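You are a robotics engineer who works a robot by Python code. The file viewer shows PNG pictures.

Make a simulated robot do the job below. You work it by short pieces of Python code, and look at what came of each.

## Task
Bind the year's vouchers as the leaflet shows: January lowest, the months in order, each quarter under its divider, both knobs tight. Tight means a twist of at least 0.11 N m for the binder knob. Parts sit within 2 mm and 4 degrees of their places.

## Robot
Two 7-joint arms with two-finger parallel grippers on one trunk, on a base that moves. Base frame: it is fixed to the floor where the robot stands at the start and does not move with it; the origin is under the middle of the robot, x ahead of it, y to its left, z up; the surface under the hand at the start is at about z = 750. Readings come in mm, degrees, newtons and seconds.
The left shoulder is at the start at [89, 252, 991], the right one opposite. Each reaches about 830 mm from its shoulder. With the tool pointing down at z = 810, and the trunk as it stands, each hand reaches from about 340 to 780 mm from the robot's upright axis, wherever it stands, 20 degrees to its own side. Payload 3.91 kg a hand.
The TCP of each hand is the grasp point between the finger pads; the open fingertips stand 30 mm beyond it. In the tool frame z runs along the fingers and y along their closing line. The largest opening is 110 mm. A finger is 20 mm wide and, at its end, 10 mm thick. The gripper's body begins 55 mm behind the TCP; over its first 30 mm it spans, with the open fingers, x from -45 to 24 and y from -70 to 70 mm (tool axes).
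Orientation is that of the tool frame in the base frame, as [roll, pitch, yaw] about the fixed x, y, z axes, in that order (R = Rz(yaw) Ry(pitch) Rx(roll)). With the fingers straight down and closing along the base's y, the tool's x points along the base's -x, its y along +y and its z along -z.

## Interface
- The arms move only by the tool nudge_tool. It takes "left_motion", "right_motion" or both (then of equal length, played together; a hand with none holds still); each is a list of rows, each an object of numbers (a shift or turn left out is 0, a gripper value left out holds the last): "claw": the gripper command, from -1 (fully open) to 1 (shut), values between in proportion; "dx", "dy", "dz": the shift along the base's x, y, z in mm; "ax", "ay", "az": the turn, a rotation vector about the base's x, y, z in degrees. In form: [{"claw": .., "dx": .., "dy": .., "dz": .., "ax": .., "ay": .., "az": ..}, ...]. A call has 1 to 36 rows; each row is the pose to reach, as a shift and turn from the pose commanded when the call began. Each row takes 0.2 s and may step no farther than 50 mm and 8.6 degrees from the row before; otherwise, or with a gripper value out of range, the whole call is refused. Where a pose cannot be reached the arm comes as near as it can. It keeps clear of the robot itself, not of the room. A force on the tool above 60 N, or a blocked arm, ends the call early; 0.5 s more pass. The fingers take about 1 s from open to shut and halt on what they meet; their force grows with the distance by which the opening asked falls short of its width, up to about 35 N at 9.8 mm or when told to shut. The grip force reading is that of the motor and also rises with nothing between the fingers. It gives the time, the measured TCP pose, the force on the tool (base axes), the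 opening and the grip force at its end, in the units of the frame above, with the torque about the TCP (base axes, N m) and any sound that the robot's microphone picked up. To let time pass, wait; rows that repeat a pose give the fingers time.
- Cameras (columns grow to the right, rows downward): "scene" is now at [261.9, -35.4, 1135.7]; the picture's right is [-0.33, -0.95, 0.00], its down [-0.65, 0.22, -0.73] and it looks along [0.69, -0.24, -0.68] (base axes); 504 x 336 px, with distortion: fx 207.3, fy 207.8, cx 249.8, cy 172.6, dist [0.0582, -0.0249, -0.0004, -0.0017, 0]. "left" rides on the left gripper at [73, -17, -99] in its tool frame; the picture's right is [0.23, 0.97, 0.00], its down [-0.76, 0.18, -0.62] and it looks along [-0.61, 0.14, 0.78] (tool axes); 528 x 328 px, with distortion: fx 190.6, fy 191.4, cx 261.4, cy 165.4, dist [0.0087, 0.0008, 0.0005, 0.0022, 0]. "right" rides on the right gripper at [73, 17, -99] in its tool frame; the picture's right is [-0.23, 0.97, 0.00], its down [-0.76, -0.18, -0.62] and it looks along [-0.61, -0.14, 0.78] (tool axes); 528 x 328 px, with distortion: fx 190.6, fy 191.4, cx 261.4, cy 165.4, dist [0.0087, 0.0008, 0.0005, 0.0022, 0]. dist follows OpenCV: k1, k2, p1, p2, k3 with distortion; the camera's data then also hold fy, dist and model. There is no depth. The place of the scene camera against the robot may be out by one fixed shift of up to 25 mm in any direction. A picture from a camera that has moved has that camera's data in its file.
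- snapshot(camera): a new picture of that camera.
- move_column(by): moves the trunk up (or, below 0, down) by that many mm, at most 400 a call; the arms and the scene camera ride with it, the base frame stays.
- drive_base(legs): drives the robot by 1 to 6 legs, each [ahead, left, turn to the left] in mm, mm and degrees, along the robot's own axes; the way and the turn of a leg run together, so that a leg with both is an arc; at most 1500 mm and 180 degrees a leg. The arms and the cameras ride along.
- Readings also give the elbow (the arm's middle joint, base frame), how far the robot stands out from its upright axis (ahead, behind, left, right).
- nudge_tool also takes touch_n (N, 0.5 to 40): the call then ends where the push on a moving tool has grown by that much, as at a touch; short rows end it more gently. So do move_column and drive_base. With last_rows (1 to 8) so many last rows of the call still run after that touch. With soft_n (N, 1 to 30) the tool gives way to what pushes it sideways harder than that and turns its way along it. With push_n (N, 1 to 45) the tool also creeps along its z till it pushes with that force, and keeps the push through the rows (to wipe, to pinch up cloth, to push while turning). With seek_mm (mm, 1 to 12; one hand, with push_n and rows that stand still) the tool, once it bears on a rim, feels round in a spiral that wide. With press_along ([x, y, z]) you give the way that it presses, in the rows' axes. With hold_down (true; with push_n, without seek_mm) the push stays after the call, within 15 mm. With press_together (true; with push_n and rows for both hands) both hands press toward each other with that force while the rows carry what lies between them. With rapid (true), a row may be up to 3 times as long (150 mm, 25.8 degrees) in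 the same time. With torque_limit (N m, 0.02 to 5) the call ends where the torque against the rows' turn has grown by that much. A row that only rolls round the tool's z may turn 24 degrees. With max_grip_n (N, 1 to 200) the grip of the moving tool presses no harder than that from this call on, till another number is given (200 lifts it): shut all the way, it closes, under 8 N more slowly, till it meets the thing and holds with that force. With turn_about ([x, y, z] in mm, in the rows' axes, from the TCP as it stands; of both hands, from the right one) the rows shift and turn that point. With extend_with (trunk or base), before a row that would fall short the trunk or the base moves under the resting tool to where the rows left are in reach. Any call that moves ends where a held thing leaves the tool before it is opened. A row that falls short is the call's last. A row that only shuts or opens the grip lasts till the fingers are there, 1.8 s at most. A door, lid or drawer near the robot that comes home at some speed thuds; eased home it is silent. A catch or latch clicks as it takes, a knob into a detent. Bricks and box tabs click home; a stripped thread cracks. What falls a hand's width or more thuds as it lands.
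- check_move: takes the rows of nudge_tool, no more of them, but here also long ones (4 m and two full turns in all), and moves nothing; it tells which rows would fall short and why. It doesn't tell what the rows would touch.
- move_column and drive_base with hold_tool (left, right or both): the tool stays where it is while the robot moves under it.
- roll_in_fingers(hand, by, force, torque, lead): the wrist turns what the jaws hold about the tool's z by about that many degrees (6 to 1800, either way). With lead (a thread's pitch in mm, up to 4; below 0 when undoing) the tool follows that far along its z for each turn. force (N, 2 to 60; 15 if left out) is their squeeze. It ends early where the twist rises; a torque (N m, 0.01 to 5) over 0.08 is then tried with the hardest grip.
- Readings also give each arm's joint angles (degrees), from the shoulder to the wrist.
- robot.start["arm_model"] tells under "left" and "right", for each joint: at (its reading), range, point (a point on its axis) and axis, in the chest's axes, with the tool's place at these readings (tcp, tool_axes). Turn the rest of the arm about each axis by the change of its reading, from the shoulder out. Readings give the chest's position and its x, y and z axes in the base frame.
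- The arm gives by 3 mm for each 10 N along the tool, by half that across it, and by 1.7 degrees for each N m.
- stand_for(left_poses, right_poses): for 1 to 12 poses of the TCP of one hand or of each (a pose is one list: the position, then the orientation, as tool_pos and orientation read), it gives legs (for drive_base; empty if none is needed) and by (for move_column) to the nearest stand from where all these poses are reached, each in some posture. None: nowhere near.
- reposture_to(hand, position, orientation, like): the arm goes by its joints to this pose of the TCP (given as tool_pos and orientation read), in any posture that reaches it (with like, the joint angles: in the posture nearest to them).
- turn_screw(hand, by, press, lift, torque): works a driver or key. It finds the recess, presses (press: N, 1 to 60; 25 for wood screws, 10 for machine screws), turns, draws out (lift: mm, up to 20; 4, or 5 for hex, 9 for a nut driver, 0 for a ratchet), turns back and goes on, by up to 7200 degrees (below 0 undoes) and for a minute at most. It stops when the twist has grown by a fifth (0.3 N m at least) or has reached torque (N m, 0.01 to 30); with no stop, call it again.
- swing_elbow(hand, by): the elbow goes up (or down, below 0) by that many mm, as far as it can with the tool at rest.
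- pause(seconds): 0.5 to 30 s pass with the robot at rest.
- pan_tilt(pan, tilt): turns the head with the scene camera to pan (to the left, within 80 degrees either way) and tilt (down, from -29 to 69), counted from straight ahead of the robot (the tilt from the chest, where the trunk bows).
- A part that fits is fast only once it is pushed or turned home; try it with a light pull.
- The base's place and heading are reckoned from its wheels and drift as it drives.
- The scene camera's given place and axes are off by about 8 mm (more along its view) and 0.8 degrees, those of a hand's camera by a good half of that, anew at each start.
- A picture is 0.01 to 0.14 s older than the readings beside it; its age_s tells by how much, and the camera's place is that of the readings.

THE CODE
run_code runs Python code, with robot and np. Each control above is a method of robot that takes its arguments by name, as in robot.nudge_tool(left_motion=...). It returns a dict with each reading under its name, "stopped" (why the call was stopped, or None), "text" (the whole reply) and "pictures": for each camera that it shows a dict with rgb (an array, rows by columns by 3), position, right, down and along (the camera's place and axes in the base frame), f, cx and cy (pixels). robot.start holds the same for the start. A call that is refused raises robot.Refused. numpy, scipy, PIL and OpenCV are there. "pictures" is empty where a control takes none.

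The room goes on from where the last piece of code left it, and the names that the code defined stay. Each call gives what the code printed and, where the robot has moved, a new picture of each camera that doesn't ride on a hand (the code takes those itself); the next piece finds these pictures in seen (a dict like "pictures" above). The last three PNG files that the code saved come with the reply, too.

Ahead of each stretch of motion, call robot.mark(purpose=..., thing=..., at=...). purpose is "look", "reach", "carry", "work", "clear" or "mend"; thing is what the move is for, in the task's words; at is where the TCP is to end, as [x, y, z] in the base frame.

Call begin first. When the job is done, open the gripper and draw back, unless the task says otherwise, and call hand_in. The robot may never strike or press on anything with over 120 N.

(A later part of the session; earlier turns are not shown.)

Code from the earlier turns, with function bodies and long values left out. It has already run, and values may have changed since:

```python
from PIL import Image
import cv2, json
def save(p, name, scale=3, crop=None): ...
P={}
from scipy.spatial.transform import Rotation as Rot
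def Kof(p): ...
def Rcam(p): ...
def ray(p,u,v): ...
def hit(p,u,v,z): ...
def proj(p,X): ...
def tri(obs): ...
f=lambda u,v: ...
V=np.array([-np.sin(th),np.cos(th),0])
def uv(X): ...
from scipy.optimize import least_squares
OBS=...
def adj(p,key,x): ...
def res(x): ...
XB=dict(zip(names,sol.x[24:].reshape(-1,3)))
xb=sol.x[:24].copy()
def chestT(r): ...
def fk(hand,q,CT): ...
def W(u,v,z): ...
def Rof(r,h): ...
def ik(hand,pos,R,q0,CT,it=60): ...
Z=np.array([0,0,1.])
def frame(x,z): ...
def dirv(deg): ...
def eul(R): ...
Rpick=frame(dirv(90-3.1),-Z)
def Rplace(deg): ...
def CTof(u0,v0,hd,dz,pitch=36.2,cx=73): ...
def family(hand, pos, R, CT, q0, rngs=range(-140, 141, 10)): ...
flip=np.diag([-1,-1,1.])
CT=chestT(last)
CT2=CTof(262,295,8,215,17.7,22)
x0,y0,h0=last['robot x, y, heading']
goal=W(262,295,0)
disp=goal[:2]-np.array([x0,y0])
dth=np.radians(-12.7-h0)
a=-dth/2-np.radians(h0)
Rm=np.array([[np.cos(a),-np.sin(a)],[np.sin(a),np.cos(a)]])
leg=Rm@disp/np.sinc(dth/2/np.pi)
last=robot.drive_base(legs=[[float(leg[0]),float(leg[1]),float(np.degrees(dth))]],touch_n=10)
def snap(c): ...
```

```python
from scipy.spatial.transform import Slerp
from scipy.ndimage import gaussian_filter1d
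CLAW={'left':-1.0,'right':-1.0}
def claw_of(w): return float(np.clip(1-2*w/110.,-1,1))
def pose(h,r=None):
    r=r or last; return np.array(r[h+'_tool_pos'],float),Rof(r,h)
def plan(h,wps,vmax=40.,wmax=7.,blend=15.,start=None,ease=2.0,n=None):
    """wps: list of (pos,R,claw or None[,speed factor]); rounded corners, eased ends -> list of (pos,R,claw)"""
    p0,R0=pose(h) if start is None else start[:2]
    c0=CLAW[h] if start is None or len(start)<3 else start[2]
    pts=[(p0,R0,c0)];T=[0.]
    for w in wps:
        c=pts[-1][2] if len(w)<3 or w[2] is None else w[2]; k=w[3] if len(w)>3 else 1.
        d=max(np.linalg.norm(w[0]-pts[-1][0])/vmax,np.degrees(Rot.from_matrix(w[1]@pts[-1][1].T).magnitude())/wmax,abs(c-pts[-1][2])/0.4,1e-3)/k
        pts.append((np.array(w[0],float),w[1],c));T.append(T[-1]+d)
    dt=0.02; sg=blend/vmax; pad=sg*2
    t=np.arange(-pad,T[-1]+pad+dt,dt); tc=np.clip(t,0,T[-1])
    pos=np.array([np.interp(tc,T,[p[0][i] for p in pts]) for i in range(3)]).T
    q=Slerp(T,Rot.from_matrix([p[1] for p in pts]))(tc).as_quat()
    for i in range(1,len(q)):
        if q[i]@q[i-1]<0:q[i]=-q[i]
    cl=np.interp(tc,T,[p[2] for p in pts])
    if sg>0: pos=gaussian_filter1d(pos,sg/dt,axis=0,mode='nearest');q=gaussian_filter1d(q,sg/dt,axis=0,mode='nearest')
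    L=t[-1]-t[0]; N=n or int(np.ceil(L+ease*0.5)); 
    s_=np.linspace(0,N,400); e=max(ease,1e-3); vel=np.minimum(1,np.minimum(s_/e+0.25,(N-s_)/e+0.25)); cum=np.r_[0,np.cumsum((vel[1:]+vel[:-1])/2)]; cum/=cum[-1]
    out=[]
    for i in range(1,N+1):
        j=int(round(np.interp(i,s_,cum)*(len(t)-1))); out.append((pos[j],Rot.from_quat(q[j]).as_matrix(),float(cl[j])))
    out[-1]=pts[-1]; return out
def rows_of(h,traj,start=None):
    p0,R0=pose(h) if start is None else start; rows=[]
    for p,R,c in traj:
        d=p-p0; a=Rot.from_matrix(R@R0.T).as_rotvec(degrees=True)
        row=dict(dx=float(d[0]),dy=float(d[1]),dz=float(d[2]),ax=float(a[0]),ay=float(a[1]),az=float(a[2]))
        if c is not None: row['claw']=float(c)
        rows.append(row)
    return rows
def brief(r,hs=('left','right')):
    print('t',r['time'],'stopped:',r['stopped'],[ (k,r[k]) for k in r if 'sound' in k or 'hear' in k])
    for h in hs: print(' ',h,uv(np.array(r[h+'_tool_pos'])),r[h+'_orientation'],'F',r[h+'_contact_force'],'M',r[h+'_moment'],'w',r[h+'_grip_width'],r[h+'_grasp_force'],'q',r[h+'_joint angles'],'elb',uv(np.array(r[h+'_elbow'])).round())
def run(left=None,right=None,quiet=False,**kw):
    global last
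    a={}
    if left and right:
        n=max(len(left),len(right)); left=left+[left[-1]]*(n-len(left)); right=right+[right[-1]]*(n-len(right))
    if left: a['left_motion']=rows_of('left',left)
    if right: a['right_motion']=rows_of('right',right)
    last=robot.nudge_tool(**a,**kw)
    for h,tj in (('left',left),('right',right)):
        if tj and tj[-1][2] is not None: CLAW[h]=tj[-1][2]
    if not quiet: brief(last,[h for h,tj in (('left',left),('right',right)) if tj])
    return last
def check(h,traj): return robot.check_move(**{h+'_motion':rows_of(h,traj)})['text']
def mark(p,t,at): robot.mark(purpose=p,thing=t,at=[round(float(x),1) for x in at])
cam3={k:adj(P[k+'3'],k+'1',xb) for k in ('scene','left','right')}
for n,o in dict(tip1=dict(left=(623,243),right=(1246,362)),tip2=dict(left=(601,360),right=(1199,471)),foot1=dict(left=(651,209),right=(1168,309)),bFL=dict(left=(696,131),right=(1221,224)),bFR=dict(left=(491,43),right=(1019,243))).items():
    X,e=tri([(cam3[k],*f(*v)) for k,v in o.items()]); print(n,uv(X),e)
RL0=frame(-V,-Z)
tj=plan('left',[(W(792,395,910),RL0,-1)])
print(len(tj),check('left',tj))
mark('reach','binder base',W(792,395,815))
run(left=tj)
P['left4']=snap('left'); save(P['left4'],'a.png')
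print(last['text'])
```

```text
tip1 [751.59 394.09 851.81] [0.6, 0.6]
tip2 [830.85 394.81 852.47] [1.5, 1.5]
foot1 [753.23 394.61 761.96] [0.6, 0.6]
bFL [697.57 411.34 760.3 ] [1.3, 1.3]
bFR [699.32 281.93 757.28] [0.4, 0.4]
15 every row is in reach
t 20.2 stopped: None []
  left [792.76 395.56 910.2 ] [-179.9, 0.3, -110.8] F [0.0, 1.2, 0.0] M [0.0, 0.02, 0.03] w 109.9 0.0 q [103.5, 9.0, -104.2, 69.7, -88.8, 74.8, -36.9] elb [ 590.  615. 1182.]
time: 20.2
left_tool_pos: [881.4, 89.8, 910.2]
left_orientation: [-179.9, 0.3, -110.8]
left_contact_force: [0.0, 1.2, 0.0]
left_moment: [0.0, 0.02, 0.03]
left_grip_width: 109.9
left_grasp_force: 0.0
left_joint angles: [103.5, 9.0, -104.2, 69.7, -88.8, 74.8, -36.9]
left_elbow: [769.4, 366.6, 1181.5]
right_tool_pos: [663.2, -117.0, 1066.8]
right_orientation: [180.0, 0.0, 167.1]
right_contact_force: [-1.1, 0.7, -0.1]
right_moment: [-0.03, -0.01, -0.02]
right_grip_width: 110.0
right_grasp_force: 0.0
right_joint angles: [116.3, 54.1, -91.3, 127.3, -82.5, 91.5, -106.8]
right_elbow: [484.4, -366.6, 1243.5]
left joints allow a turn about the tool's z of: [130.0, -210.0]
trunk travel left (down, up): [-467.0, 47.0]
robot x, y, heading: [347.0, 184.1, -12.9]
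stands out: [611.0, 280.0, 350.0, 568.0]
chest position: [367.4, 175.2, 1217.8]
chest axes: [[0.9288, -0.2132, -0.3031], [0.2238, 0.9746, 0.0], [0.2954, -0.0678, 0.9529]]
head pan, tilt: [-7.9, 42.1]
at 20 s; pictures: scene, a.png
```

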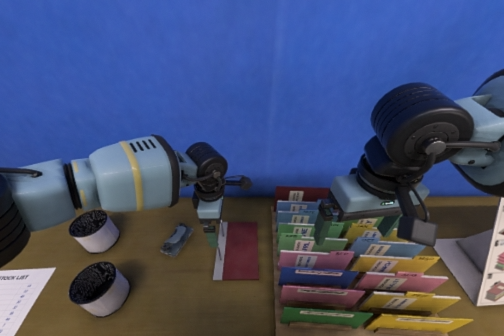

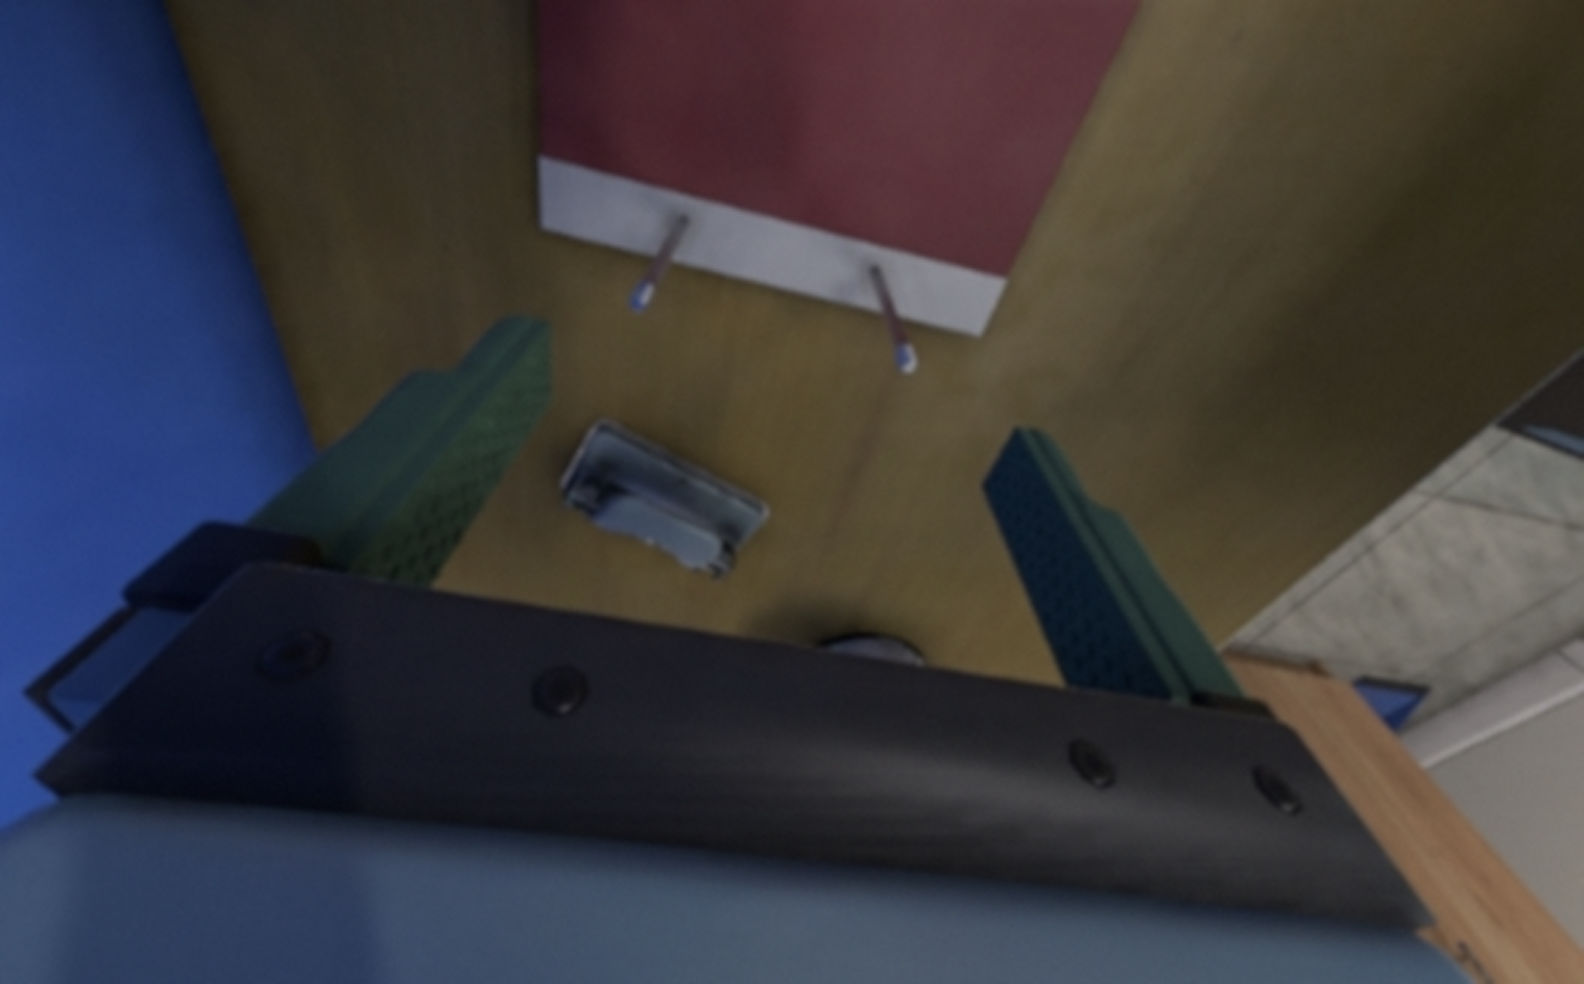

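```python
save(P['left4'],'a.png',10,(170,45,340,135))
new=dict(
tip1=dict(left3=(623,243),right3=(1246,362),left4=(907,368)),
tip2=dict(left3=(601,360),right3=(1199,471),left4=(637,305),scene3=(663,661),scene2=(607,523)),
foot1=dict(left3=(651,209),right3=(1168,309),left4=(874,269),scene3=(661,779),scene2=(606,625)),
foot2=dict(left3=(629,313),right3=(1133,406),left4=(684,220),scene3=(670,708),scene2=(618,573)),
bFL=dict(left3=(696,131),right3=(1221,224),left4=(981,336),scene3=(639,840),scene2=(584,669)),
bFR=dict(left3=(491,43),right3=(1019,243),scene3=(776,838),scene2=(702,668)),
bBL=dict(left3=(635,379),left4=(540,229),scene3=(659,665),scene2=(613,541)),
bBR=dict(right3=(986,467),scene3=(773,665),scene2=(711,543),left3=(474,321)),
Q1TL=dict(scene3=(1143,941),scene2=(974,718),right3=(578,101)),
Q1TR=dict(scene3=(1421,957),scene2=(1200,734),right3=(171,110)),
Q2TL=dict(scene3=(852,922),scene2=(743,705),right3=(1030,80)),
Q2TR=dict(scene3=(1119,939),scene2=(949,716),right3=(615,97)),
Q3TL=dict(scene3=(847,856),scene2=(745,661),right3=(1009,189)),
Q3TR=dict(scene3=(1096,871),scene2=(944,672),right3=(635,204)),
Q4TL=dict(scene3=(844,800),scene2=(749,624),right3=(991,280)),
Q4TR=dict(scene3=(1078,814),scene2=(936,633),right3=(650,291)),
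FEBTR=dict(scene3=(1382,892),scene2=(1178,689),right3=(230,212)),
FEBTL=dict(scene3=(1120,877),scene2=(966,676),right3=(598,203)),
AUGTR=dict(scene3=(1345,831),scene2=(1160,648),right3=(280,298)),
AUGTL=dict(scene3=(1098,818),scene2=(956,637),right3=(616,290)),
OCTTR=dict(right3=(359,433)),JANTR=dict(right3=(388,485)),MAYTR=dict(right3=(415,532),scene2=(1097,517)),JULTR=dict(right3=(440,573),scene2=(1086,491)),
SEPTL=dict(right3=(977,352),left3=(267,54),scene3=(841,751),scene2=(751,590)),
JUNTL=dict(right3=(954,471),left3=(281,230),scene3=(836,671),scene2=(756,531)),
NOVTL=dict(right3=(946,520),left3=(290,299),scene3=(834,634),scene2=(758,505)),
DECTL=dict(right3=(937,563),left3=(296,358),scene3=(832,602),scene2=(760,480)),
covTL=dict(left3=(287,433),scene3=(827,559),scene2=(758,442)),
covTR=dict(right3=(696,629),scene2=(914,448)),
rackFL=dict(scene2=(724,849)),rackFR=dict(scene2=(1191,884)),knobL=dict(scene2=(829,810)),knobR=dict(scene2=(885,810)),
)
for n,o in new.items(): OBS[n].update(o)
stand=dict(scene=0,sL=0,sR=0,left=0,right=0,scene1=1,left1=1,right1=1,scene2=1,scene3=2,left3=2,right3=2,left4=2)
def kind(k): return 0 if k[0]=='s' else 1 if k[0]=='l' else 2
def adj(p,k,x,st=2):
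    q=dict(p); R=Rcam(p); pos=p['position']+R@x[6*k:6*k+3]; R=R@Rot.from_rotvec(x[6*k+3:6*k+6]/1000).as_matrix()
    if k==0: pos=pos+Rot.from_euler('z',[0,-20,-12.9][st],degrees=True).apply(x[18:21])
    if st<2:
        o=x[21+3*st:24+3*st]; Rz=Rot.from_euler('z',o[2]/1000).as_matrix(); pos=Rz@pos+np.array([o[0],o[1],0]); R=Rz@R
    q['position']=pos;q['right'],q['down'],q['along']=R.T; return q
sig=np.array([5,5,8,9,9,9]+[3,3,4,5,5,5]*2+[12,12,12,10,10,15.,8,8,10])
def bundle():
    global XB,xb
    names=list(OBS)
    X0=np.array([XB[n] if n in XB else tri([(P[k],*f(*v)) for k,v in OBS[n].items()])[0] for n in names])
    keys=sorted({k for n in names for k in OBS[n]})
    idx={k:[i for i,n in enumerate(names) if k in OBS[n]] for k in keys}; ob={k:np.array([f(*OBS[names[i]][k]) for i in idx[k]]) for k in keys}
    def res(x):
        X=x[27:].reshape(-1,3); e=[]
        for k in keys: e.append(((proj(adj(P[k],kind(k),x,stand.get(k,2)),X[idx[k]])-ob[k])/(0.4 if stand.get(k,2)==2 else 0.6)).ravel())
        return np.concatenate(e+[x[:27]/sig])
    sol=least_squares(res,np.r_[np.zeros(27),X0.ravel()],loss='soft_l1')
    XB=dict(zip(names,sol.x[27:].reshape(-1,3))); xb=sol.x[:27].copy(); print(xb,np.sqrt(np.mean(sol.fun**2)))
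    for k in keys:
        e=proj(adj(P[k],kind(k),xb,stand.get(k,2)),np.array([XB[names[i]] for i in idx[k]]))-ob[k]; print(k,np.sqrt((e**2).mean()).round(2),end='; ')
    print()
bundle()
for n in XB: print(n,uv(XB[n]))
```

```text
[-3.99 -6.03  2.36 12.3  -1.15  6.6   0.3   1.44  6.46 -8.55 -1.03 -5.93 -3.04 -1.11 -9.76  1.92  2.2  -4.32  8.29 -1.53 -5.47 -8.3  -7.1   3.58 -2.61  0.37
 -1.33] 0.7877796884286804
left 0.87; left1 0.52; left3 0.38; left4 0.24; right 0.78; right1 0.47; right3 0.26; sL 0.42; sR 0.38; scene 0.38; scene1 0.37; scene2 0.33; scene3 0.34; 
rackFL [520.66 247.03 758.85]
rackFR [ 498.11 -152.05  755.99]
knobL [544.82 154.   775.97]
knobR [545.87 102.02 776.79]
pin1 [534.53 -23.97 760.71]
pin2 [530.15 -93.27 761.82]
bFL [699.82 409.41 758.94]
bFR [701.19 280.99 755.2 ]
bBR [886.58 279.9  760.14]
bBL [891.35 410.07 758.37]
tip1 [755.26 394.05 847.34]
tip2 [835.23 393.63 847.55]
foot1 [755.48 393.6  758.91]
foot2 [835.45 393.23 758.24]
Q1TL [590.39  34.04 863.83]
Q1TR [ 578.61 -146.44  864.94]
Q2TL [600.95 233.42 864.86]
Q2TR [590.54  53.43 865.74]
Q3TL [643.26 231.34 865.06]
Q3TR [632.96  50.48 865.66]
Q4TL [685.34 228.79 864.76]
Q4TR [675.36  47.58 863.76]
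covTL [936.08 218.43 888.12]
covTR [926.91  28.42 887.78]
FEBTR [ 619.05 -148.08  865.8 ]
FEBTL [630.86  32.26 864.45]
AUGTR [ 661.14 -150.61  865.86]
AUGTL [673.22  29.62 863.16]
OCTTR [ 745.12 -154.59  866.69]
JANTR [ 785.86 -157.05  866.65]
MAYTR [ 828.3  -160.15  866.42]
JULTR [ 870.37 -162.19  866.54]
SEPTL [725.57 226.03 865.71]
JUNTL [808.08 220.87 866.32]
NOVTL [850.08 219.03 866.59]
DECTL [892.38 216.19 866.17]
Q1BL [587.63  33.99 762.38]
Q2BL [599.51 233.25 760.78]
Q2BR [588.59  53.42 761.87]
at 20 s; pictures: a.png
```

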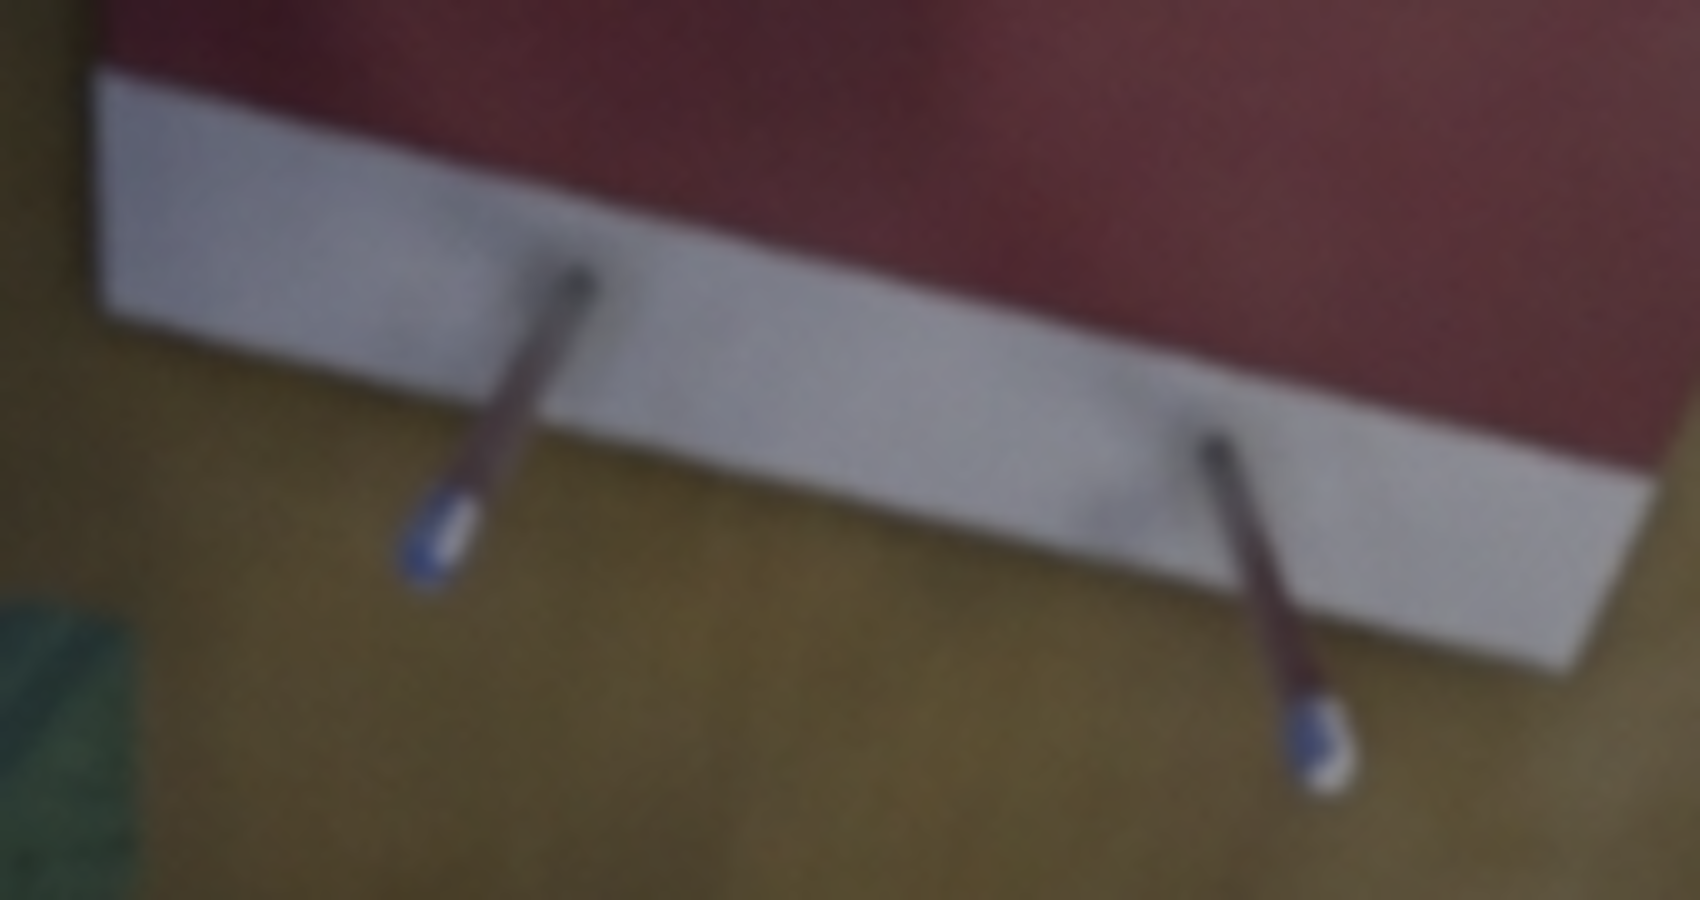

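```python
def A(p,k): return adj(p,'slr'.index(k[0]),xb)
for h,key in (('left','left4'),('right','right3')):
    p,R=pose(h); c=A(P[key],h)
    for nm,cc in (('adj',c),('raw',P[key])):
        print(h,nm,[(proj(cc,p+R@np.array(t))[0]*3+1).round() for t in ([10,55,30],[-10,55,30],[10,-55,30],[-10,-55,30],[10,65,30],[10,-65,30])])
save(P['left4'],'a.png',6,(130,90,400,200))
save(P['right3'],'b.png',6,(150,100,420,210))
```

```text
left adj [array([1007.,  413.]), array([972., 476.]), array([552., 312.]), array([554., 391.]), array([1044.,  421.]), array([505., 302.])]
left raw [array([997., 425.]), array([965., 485.]), array([564., 334.]), array([564., 407.]), array([1033.,  433.]), array([519., 324.])]
right adj [array([999., 355.]), array([999., 422.]), array([597., 437.]), array([625., 492.]), array([1040.,  347.]), array([564., 444.])]
right raw [array([1003.,  338.]), array([1002.,  410.]), array([574., 429.]), array([606., 488.]), array([1047.,  328.]), array([540., 436.])]
at 20 s; pictures: a.png, b.png
```

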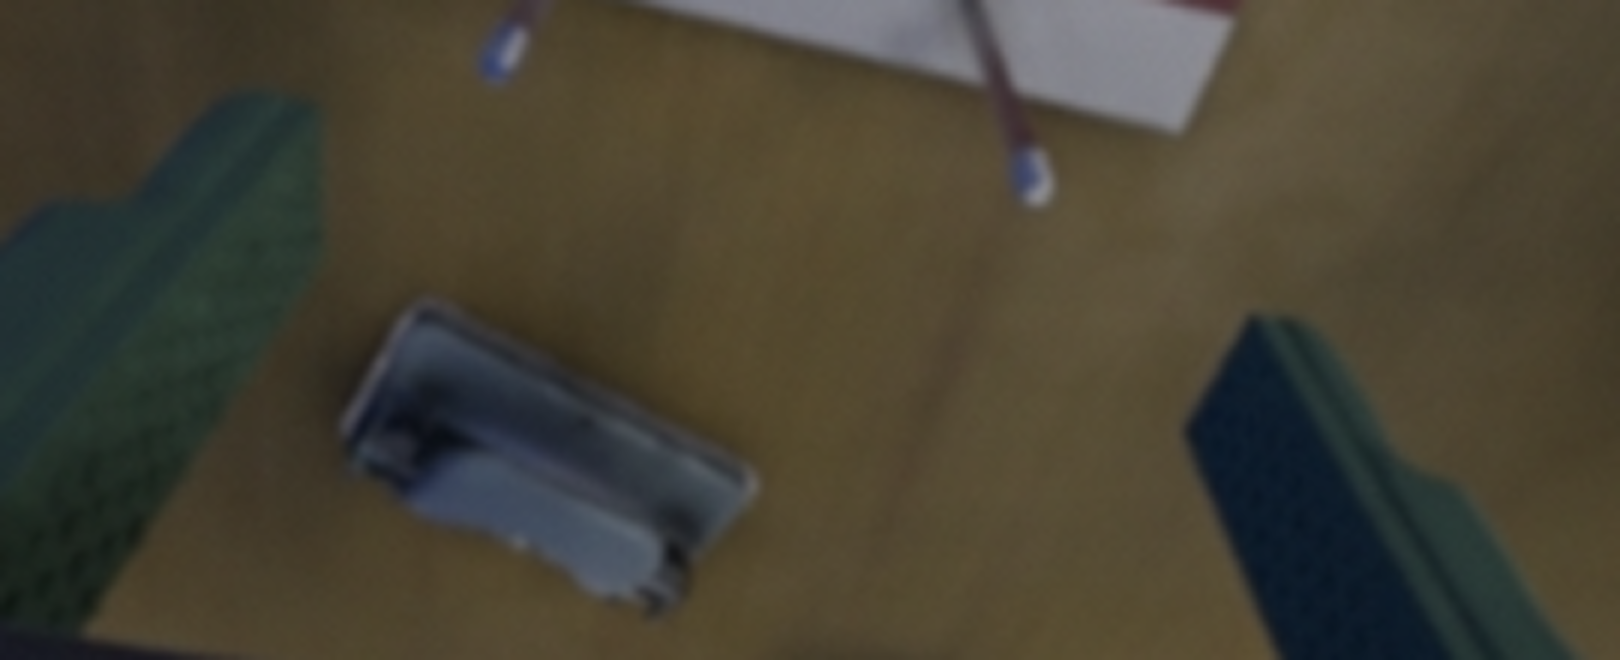

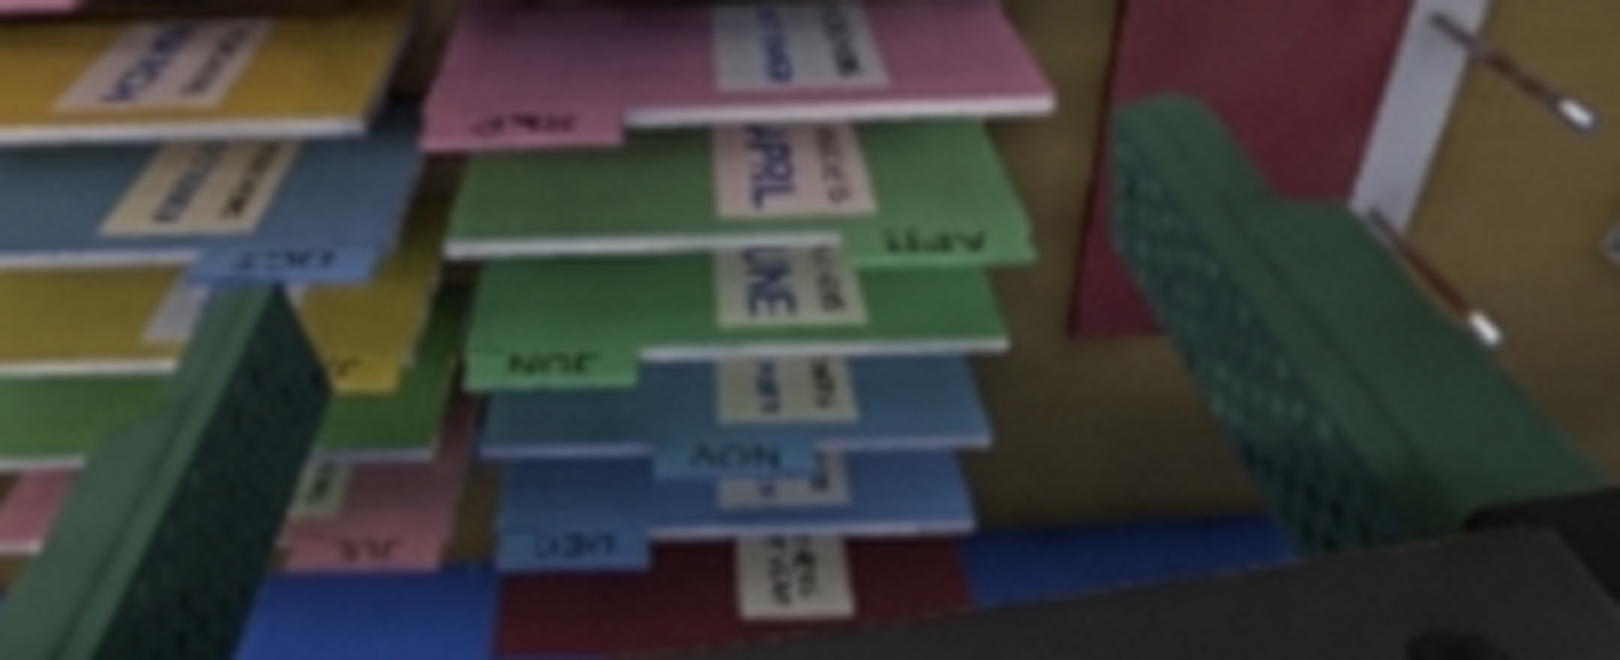

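```python
FING={'left4':(pose('left'),np.array([[338.4,142.25],[326.9,161.25],[183.1,106.75],[183.75,131.6]])),
      'right3':(pose('right'),np.array([[335.1,117.9],[335.1,140.1],[195.4,146.75],[205.1,164.6]]))}
FING['right3']=((np.array([662.7,-117.3,1066.8]),Rot.from_euler('xyz',[180,0,167.1],degrees=True).as_matrix()),FING['right3'][1])
def toolpose_from_cam(p,h):
    # nominal mount -> tool pose that belongs to this picture
    Rtc,ptc=MOUNT[h]; R=Rcam(p)@Rtc.T; return p['position']-R@ptc,R
MOUNT={}
for h,key in (('left','left'),('right','right')):
    p,R=pose(h,robot.start); MOUNT[h]=(R.T@Rcam(P[key]),R.T@(P[key]['position']-p)); print(MOUNT[h])
def bundle(show=True):
    global XB,xb,fg
    names=list(OBS)
    X0=np.array([XB[n] if n in XB else tri([(P[k],*f(*v)) for k,v in OBS[n].items()])[0] for n in names])
    keys=sorted({k for n in names for k in OBS[n]})
    idx={k:[i for i,n in enumerate(names) if k in OBS[n]] for k in keys}; ob={k:np.array([f(*OBS[names[i]][k]) for i in idx[k]]) for k in keys}
    def res(x):
        X=x[30:].reshape(-1,3); e=[]
        for k in keys: e.append(((proj(adj(P[k],kind(k),x,stand.get(k,2)),X[idx[k]])-ob[k])/(0.4 if stand.get(k,2)==2 else 0.7)).ravel())
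        a,b,c=np.array([9.5,55,30])+x[27:30]
        for k,((p,R),o) in FING.items():
            e.append(((proj(adj(P[k],kind(k),x),p+np.array([[a,b,c],[-a,b,c],[a,-b,c],[-a,-b,c]])@R.T)-o)/0.4).ravel())
        return np.concatenate(e+[x[:27]/sig,x[27:30]/[1,0.3,0.5]])
    sol=least_squares(res,np.r_[xb,np.zeros(3),X0.ravel()],loss='soft_l1')
    XB=dict(zip(names,sol.x[30:].reshape(-1,3))); xb=sol.x[:27].copy(); fg=sol.x[27:30]; print(xb,fg,np.sqrt(np.mean(sol.fun**2)),sol.fun[-46:-30]*0.4)
    for k in keys:
        e=proj(adj(P[k],kind(k),xb,stand.get(k,2)),np.array([XB[names[i]] for i in idx[k]]))-ob[k]; print(k,np.sqrt((e**2).mean()).round(2),end='; ')
    print()
bundle()
for n in XB: print(n,uv(XB[n]).round(1),end='; ')
```

```text
(array([[ 0.23, -0.76, -0.61],
       [ 0.97,  0.18,  0.14],
       [-0.  , -0.62,  0.78]]), array([  74.2,  -17.1, -100.2]))
(array([[-0.23, -0.76, -0.61],
       [ 0.97, -0.18, -0.14],
       [-0.  , -0.62,  0.78]]), array([ 75.  ,  16.83, -99.53]))
[-3.92 -4.93  2.92 12.03 -3.55  5.14 -1.37 -1.48  9.74 -9.8   3.16 -8.54 -3.41 -2.09 -4.43  3.57  4.78 -5.52 10.24 -2.64 -9.11 -7.56 -7.8   3.37 -1.98  0.31
 -1.39] [-0.08  0.23 -0.08] 0.7181202768779398 [ 0.06 -0.87  0.05  0.   -0.03  0.14 -0.25  0.42  0.05  0.46 -0.3   0.01  0.36 -0.2  -0.13 -0.26]
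left 0.86; left1 0.53; left3 0.41; left4 0.22; right 0.81; right1 0.48; right3 0.23; sL 0.42; sR 0.39; scene 0.38; scene1 0.4; scene2 0.33; scene3 0.34; 
rackFL [522.3 246.5 755.2]; rackFR [ 500.8 -151.6  751.8]; knobL [546.8 153.9 771.8]; knobR [548.  102.  772.6]; pin1 [537.  -23.8 756.6]; pin2 [532.8 -93.  757.5]; bFL [700.7 409.3 755. ]; bFR [702.4 280.9 751.2]; bBR [887.8 280.5 755.8]; bBL [892.1 410.6 754.2]; tip1 [756.4 394.  843.2]; tip2 [836.3 394.  843.2]; foot1 [756.4 393.6 754.9]; foot2 [836.3 393.6 754.1]; Q1TL [592.7  34.3 859.3]; Q1TR [ 581.3 -146.   860.4]; Q2TL [602.6 233.2 860.7]; Q2TR [592.7  53.4 861.5]; Q3TL [644.9 231.2 860.8]; Q3TR [635.   50.7 861.4]; Q4TL [687.  228.8 860.4]; Q4TR [677.3  47.9 859.5]; covTL [937.3 219.2 883.7]; covTR [928.1  29.5 883.4]; FEBTR [ 621.8 -147.7  861.2]; FEBTL [633.   32.5 860.2]; AUGTR [ 663.7 -149.9  861.4]; AUGTL [675.3  29.9 858.8]; OCTTR [ 747.5 -153.6  862.1]; JANTR [ 788.  -156.   862.2]; MAYTR [ 830.3 -158.8  861.9]; JULTR [ 872.2 -160.6  862. ]; SEPTL [726.9 226.  861.7]; JUNTL [809.4 221.1 862.1]; NOVTL [851.4 219.4 862.3]; DECTL [893.7 216.7 861.8]; Q1BL [589.7  34.2 758.4]; Q2BL [601.  233.  756.9]; Q2BR [590.7  53.6 757.7];
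at 20 s; pictures: none, as the robot has not moved
```

```python
G=W(796.3,394,808)
mark('reach','binder base',G)
run(left=plan('left',[(G,RL0,claw_of(100))],vmax=25))
P['left5']=snap('left'); save(P['left5'],'a.png')
p,R=pose('left')
run(left=[(p,R,1.0)],max_grip_n=25)
mark('carry','binder base',W(715,412,808))
p,R=pose('left')
run(left=[(p+[0,0,3],R,None),(p+[0,0,7],R,None)],touch_n=10)
P['left6']=snap('left'); save(P['left6'],'b.png')
```

```text
t 22.1 stopped: None []
  left [796.24 393.13 807.2 ] [179.9, -0.3, -110.8] F [0.2, -0.3, 0.5] M [0.04, 0.02, -0.03] w 100.8 0.0 q [93.0, 4.0, -106.9, 56.9, -92.8, 67.0, -42.3] elb [ 584.  582. 1120.]
t 23.5 stopped: None []
  left [796.26 393.35 807.6 ] [-180.0, -0.3, -110.8] F [0.9, 0.5, 0.6] M [0.03, 0.28, -0.12] w 84.9 20.7 q [93.0, 4.1, -106.9, 57.1, -92.8, 67.0, -42.2] elb [ 583.  584. 1121.]
t 24.4 stopped: None []
  left [795.27 393.72 815.4 ] [-180.0, 0.1, -110.7] F [0.0, -0.2, -4.2] M [0.22, -0.04, -0.02] w 84.9 20.5 q [93.8, 4.3, -106.9, 58.1, -92.8, 67.7, -41.5] elb [ 586.  584. 1126.]
at 24 s; pictures: scene, a.png, b.png
```

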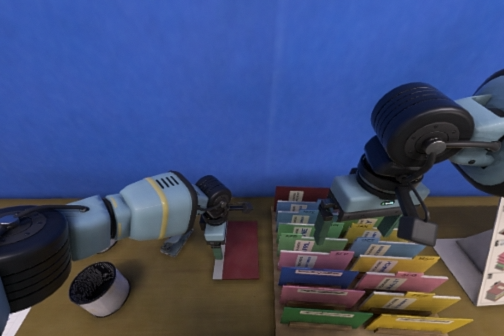

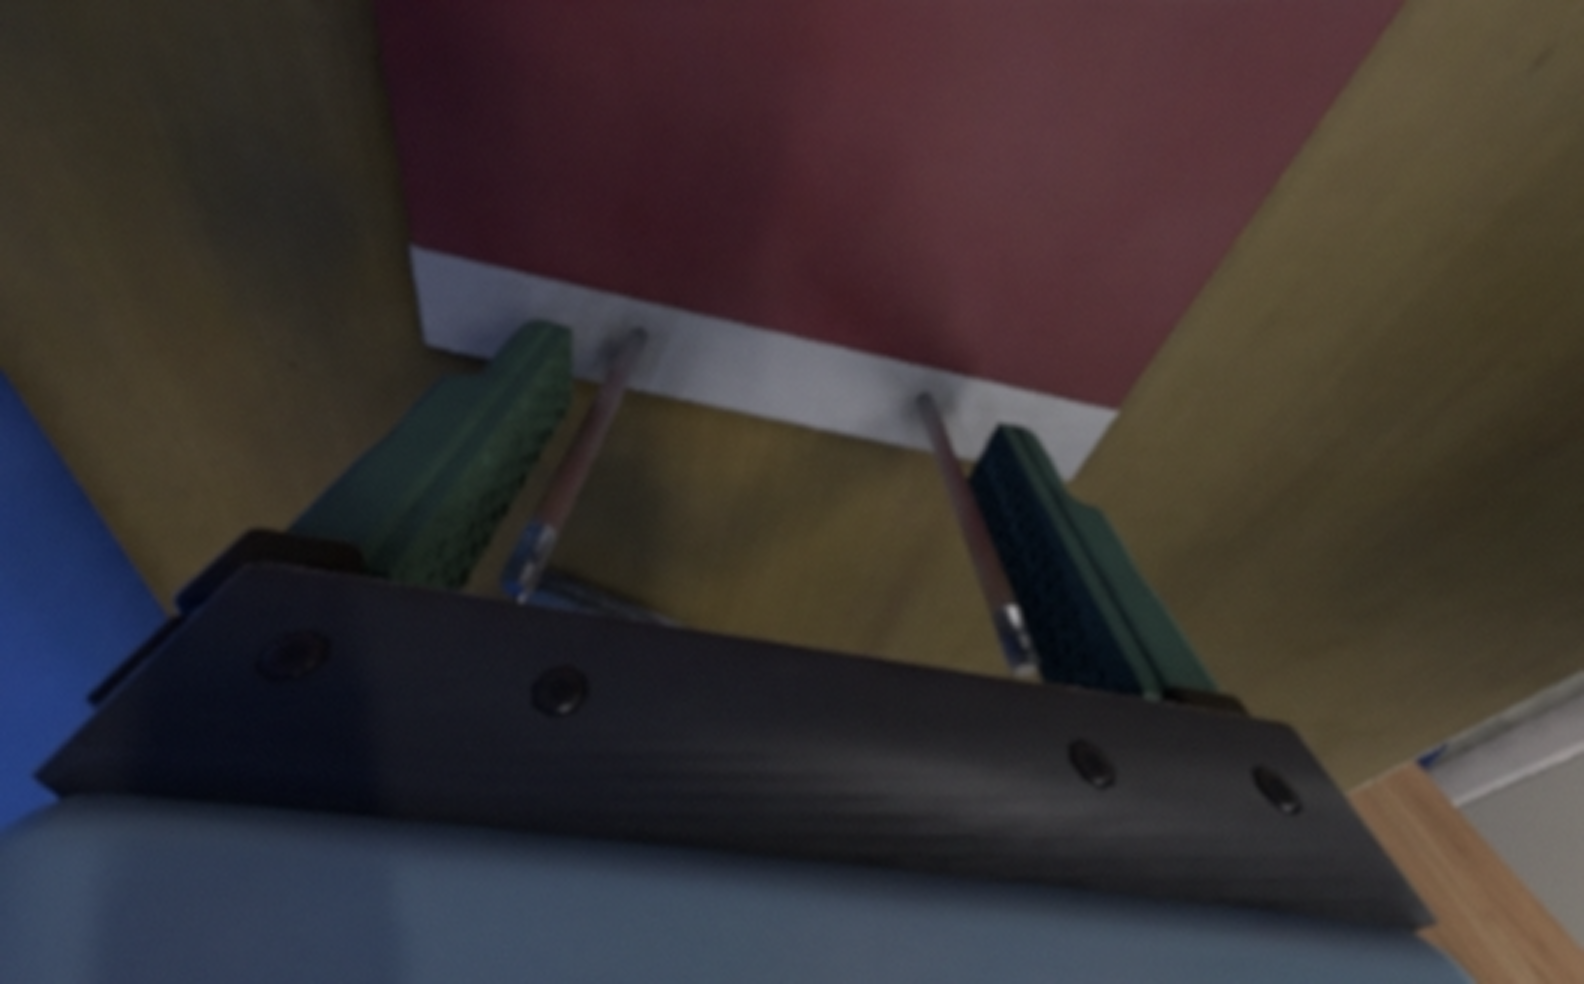

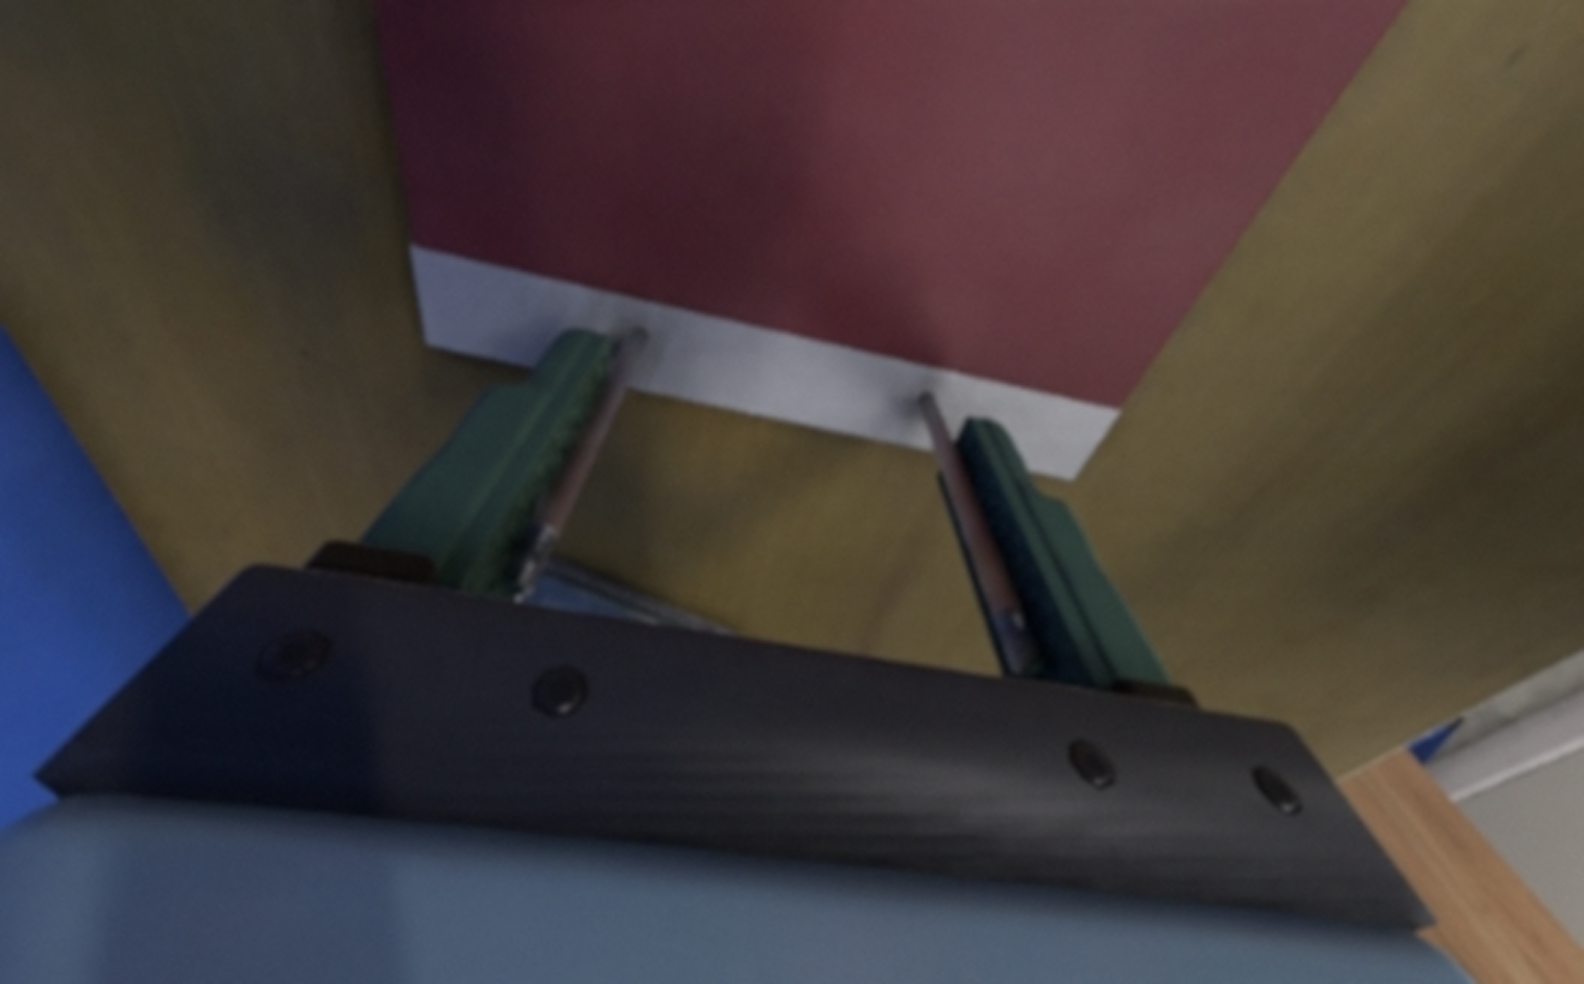

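```python
def Rz(a): return Rot.from_euler('z',a,degrees=True).as_matrix()
RL1=Rz(-80)@RL0
tj=plan('left',[(W(765,410,818),Rz(-25)@RL0,None),(W(715,412,817),RL1,None),(W(715,412,810.5),RL1,None,0.3)],vmax=20,wmax=6.5,blend=8)
print(len(tj),check('left',tj))
run(left=tj)
p,R=pose('left')
run(left=[(np.r_[p[:2],806.5],RL1,None)],touch_n=6)
```

```text
17 every row is in reach
t 28.1 stopped: None []
  left [715.95 413.25 810.8 ] [-179.8, -0.4, 169.4] F [-0.2, 0.5, -4.4] M [-0.05, -0.21, 0.0] w 84.9 20.7 q [97.4, 15.1, -113.2, 84.2, -97.7, 63.6, -104.8] elb [ 575.  649. 1143.]
t 29.3 stopped: stopped in row 1 (left hand): the force on the tool changed by as much as was asked; the commanded pose now lies on the row's line, as far along as the tool got []
  left [716.01 411.67 809.1 ] [-179.9, -0.4, 169.4] F [-0.3, 1.7, -1.2] M [-0.16, 0.29, -0.21] w 84.9 21.7 q [97.2, 14.9, -113.3, 83.9, -97.9, 63.5, -104.8] elb [ 575.  647. 1142.]
at 29 s; pictures: scene
```

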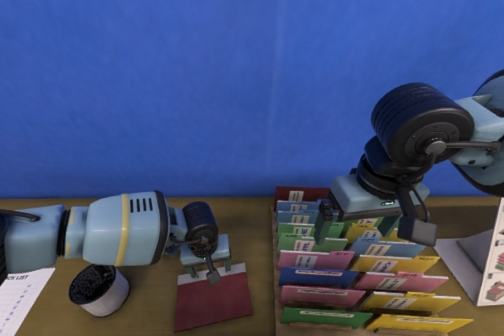

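```python
p,R=pose('left')
mark('clear','binder base',p+[0,0,110])
run(left=[(p,R,claw_of(106))],max_grip_n=200)
P['left7']=snap('left')
d=dirv(10); C0=W(716,412,843)
b=np.radians(10); Robs=frame(-d*np.cos(b)+Z*np.sin(b),-Z*np.cos(b)-d*np.sin(b))
Pobs=C0-15*d+178*Z-Robs@np.array([73,-17,-99]); print(uv(Pobs))
p,R=pose('left')
tj=plan('left',[(p+[0,0,80],R,-1),(Pobs,Robs,-1)],vmax=30,blend=10); print(check('left',tj))
run(left=tj)
P['left8']=snap('left'); save(P['left8'],'a.png')
```

```text
t 29.8 stopped: None []
  left [716.04 411.57 809.1 ] [-179.9, -0.4, 169.4] F [0.0, -0.5, -0.4] M [-0.02, -0.01, 0.0] w 105.7 0.2 q [97.1, 14.9, -113.3, 83.9, -97.9, 63.5, -104.9] elb [ 576.  648. 1139.]
[752.14 435.64 910.83]
every row is in reach
t 31.6 stopped: None []
  left [751.4  436.26 911.4 ] [179.9, -9.7, 169.4] F [0.8, 0.6, -0.6] M [-0.03, 0.02, -0.02] w 108.8 0.1 q [104.2, 16.5, -105.1, 76.5, -80.7, 78.5, -119.5] elb [ 579.  656. 1184.]
at 32 s; pictures: scene, a.png
```

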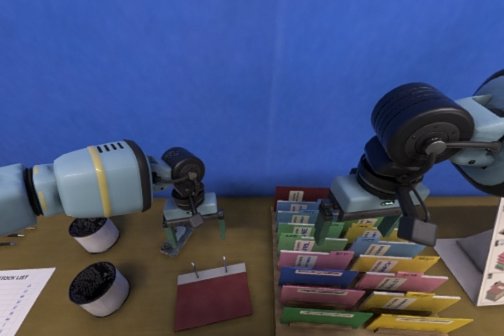

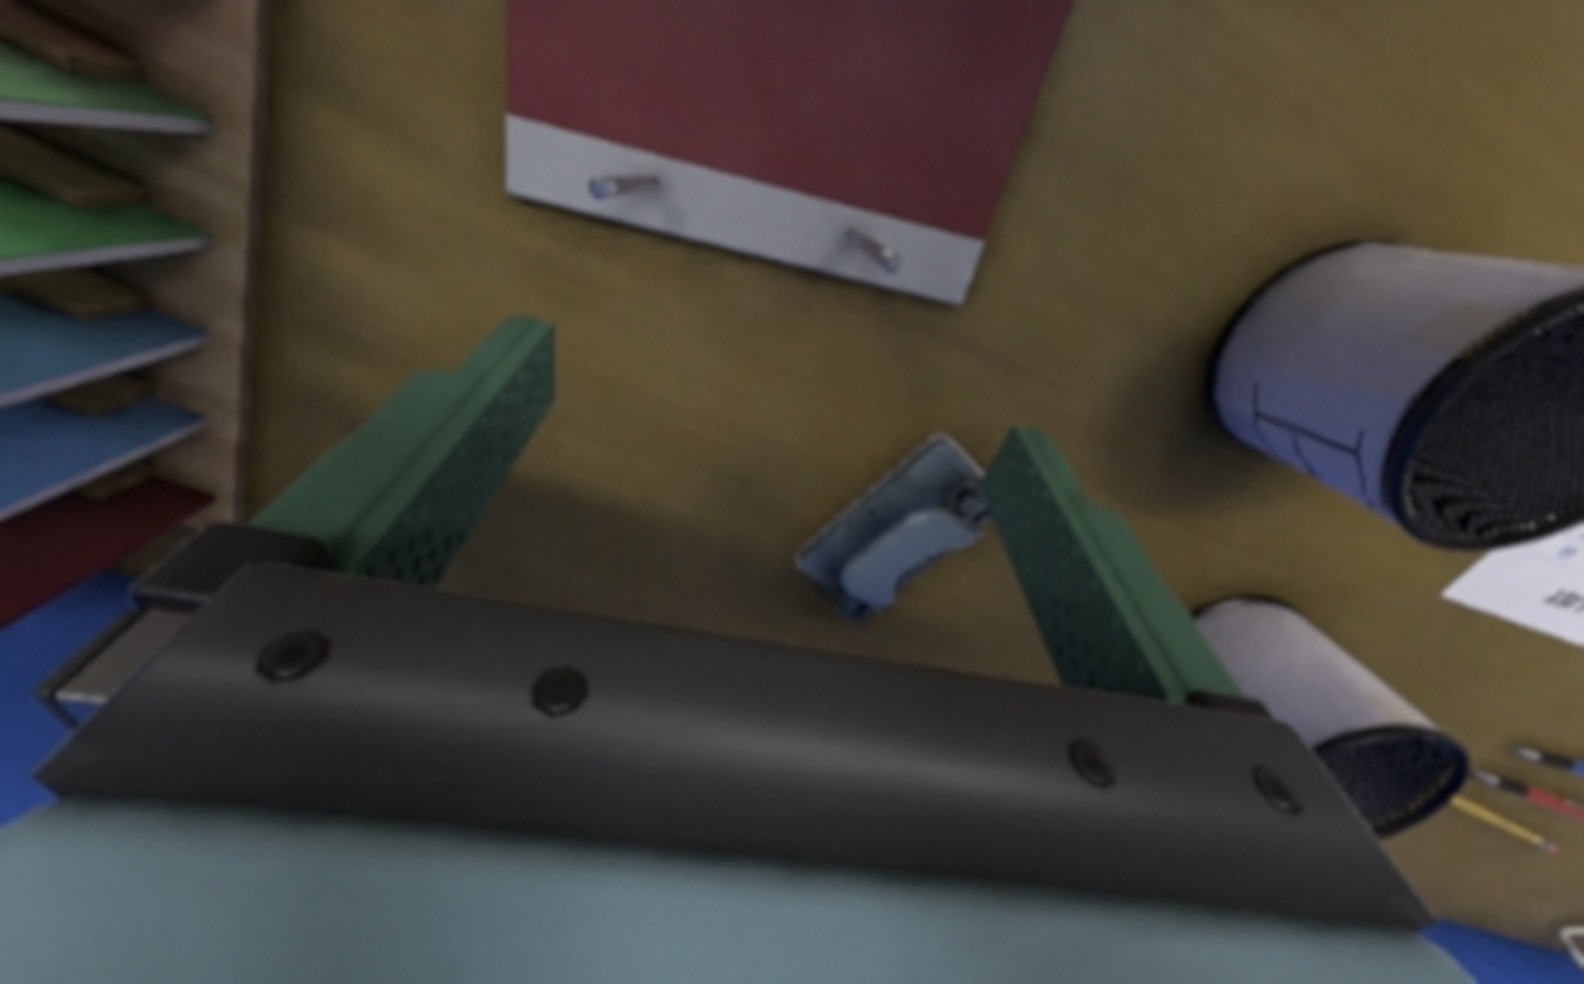

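```python
dl=dirv(100)
def rect(c,z,a=(-45,30),b=(-105,105),res=0.125,O=None,ea=None,eb=None):
    """top view on plane z: columns run to the right (-b), rows run toward the robot (-a)"""
    O=C0 if O is None else O; ea=d if ea is None else ea; eb=dl if eb is None else eb
    aa=np.arange(a[1],a[0]-1e-6,-res); bb=np.arange(b[1],b[0]-1e-6,-res)
    X=np.array([O[0],O[1],z])+aa[:,None,None]*ea+bb[None,:,None]*eb
    q=(X-c['position'])@Rcam(c); x=q[...,0]/q[...,2]; y=q[...,1]/q[...,2]; k1,k2,p1,p2,k3=c['dist']; r2=x*x+y*y; g=1+k1*r2+k2*r2**2
    mx=c['f']*(x*g+2*p1*x*y+p2*(r2+2*x*x))+c['cx']; my=c['fy']*(y*g+p1*(r2+2*y*y)+2*p2*x*y)+c['cy']
    return cv2.remap(c['rgb'].astype(np.float32),mx.astype(np.float32),my.astype(np.float32),cv2.INTER_CUBIC),aa,bb
def show(im,name,aa=None,bb=None,marks=(),gain=1.0,rad=2.5):
    im=np.clip(im*gain,0,255).astype(np.uint8).copy()
    for m in marks:
        res=aa[0]-aa[1]; x=(bb[0]-m[1])/res; y=(aa[0]-m[0])/res
        cv2.circle(im,(int(x*16),int(y*16)),int((m[2] if len(m)>2 else rad)/res*16),(255,0,0),1,cv2.LINE_AA,4)
    if name: Image.fromarray(im).save(name)
    return im
c=A(P['left8'],'l'); print(uv(c['position']))
im1,aa,bb=rect(c,843.2,a=(-12,12),b=(-55,55),res=0.07); i1=show(im1,None,aa,bb,[(0,40,4),(0,-40,4)],1.6)
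im2,aa,bb=rect(c,754.5,a=(-12,12),b=(-55,55),res=0.07); i2=show(im2,None,aa,bb,[(0,40,4),(0,-40,4)],1.6)
Image.fromarray(np.vstack([i1,i2])).save('a.png')
im2,aa,bb=rect(c,754.5,a=(-40,30),b=(-105,105),res=0.14); show(im2,'b.png',aa,bb,[(0,40),(0,-40),(16,95),(16,-95)],1.6)
c=A(P['left7'],'l');im2,aa,bb=rect(c,754.5,a=(-40,30),b=(-105,105),res=0.14); show(im2,'c.png',aa,bb,[(0,40),(0,-40),(16,95),(16,-95)],1.6)
```

```text
[ 702.41  408.83 1011.22]
at 32 s; pictures: a.png, b.png, c.png
```

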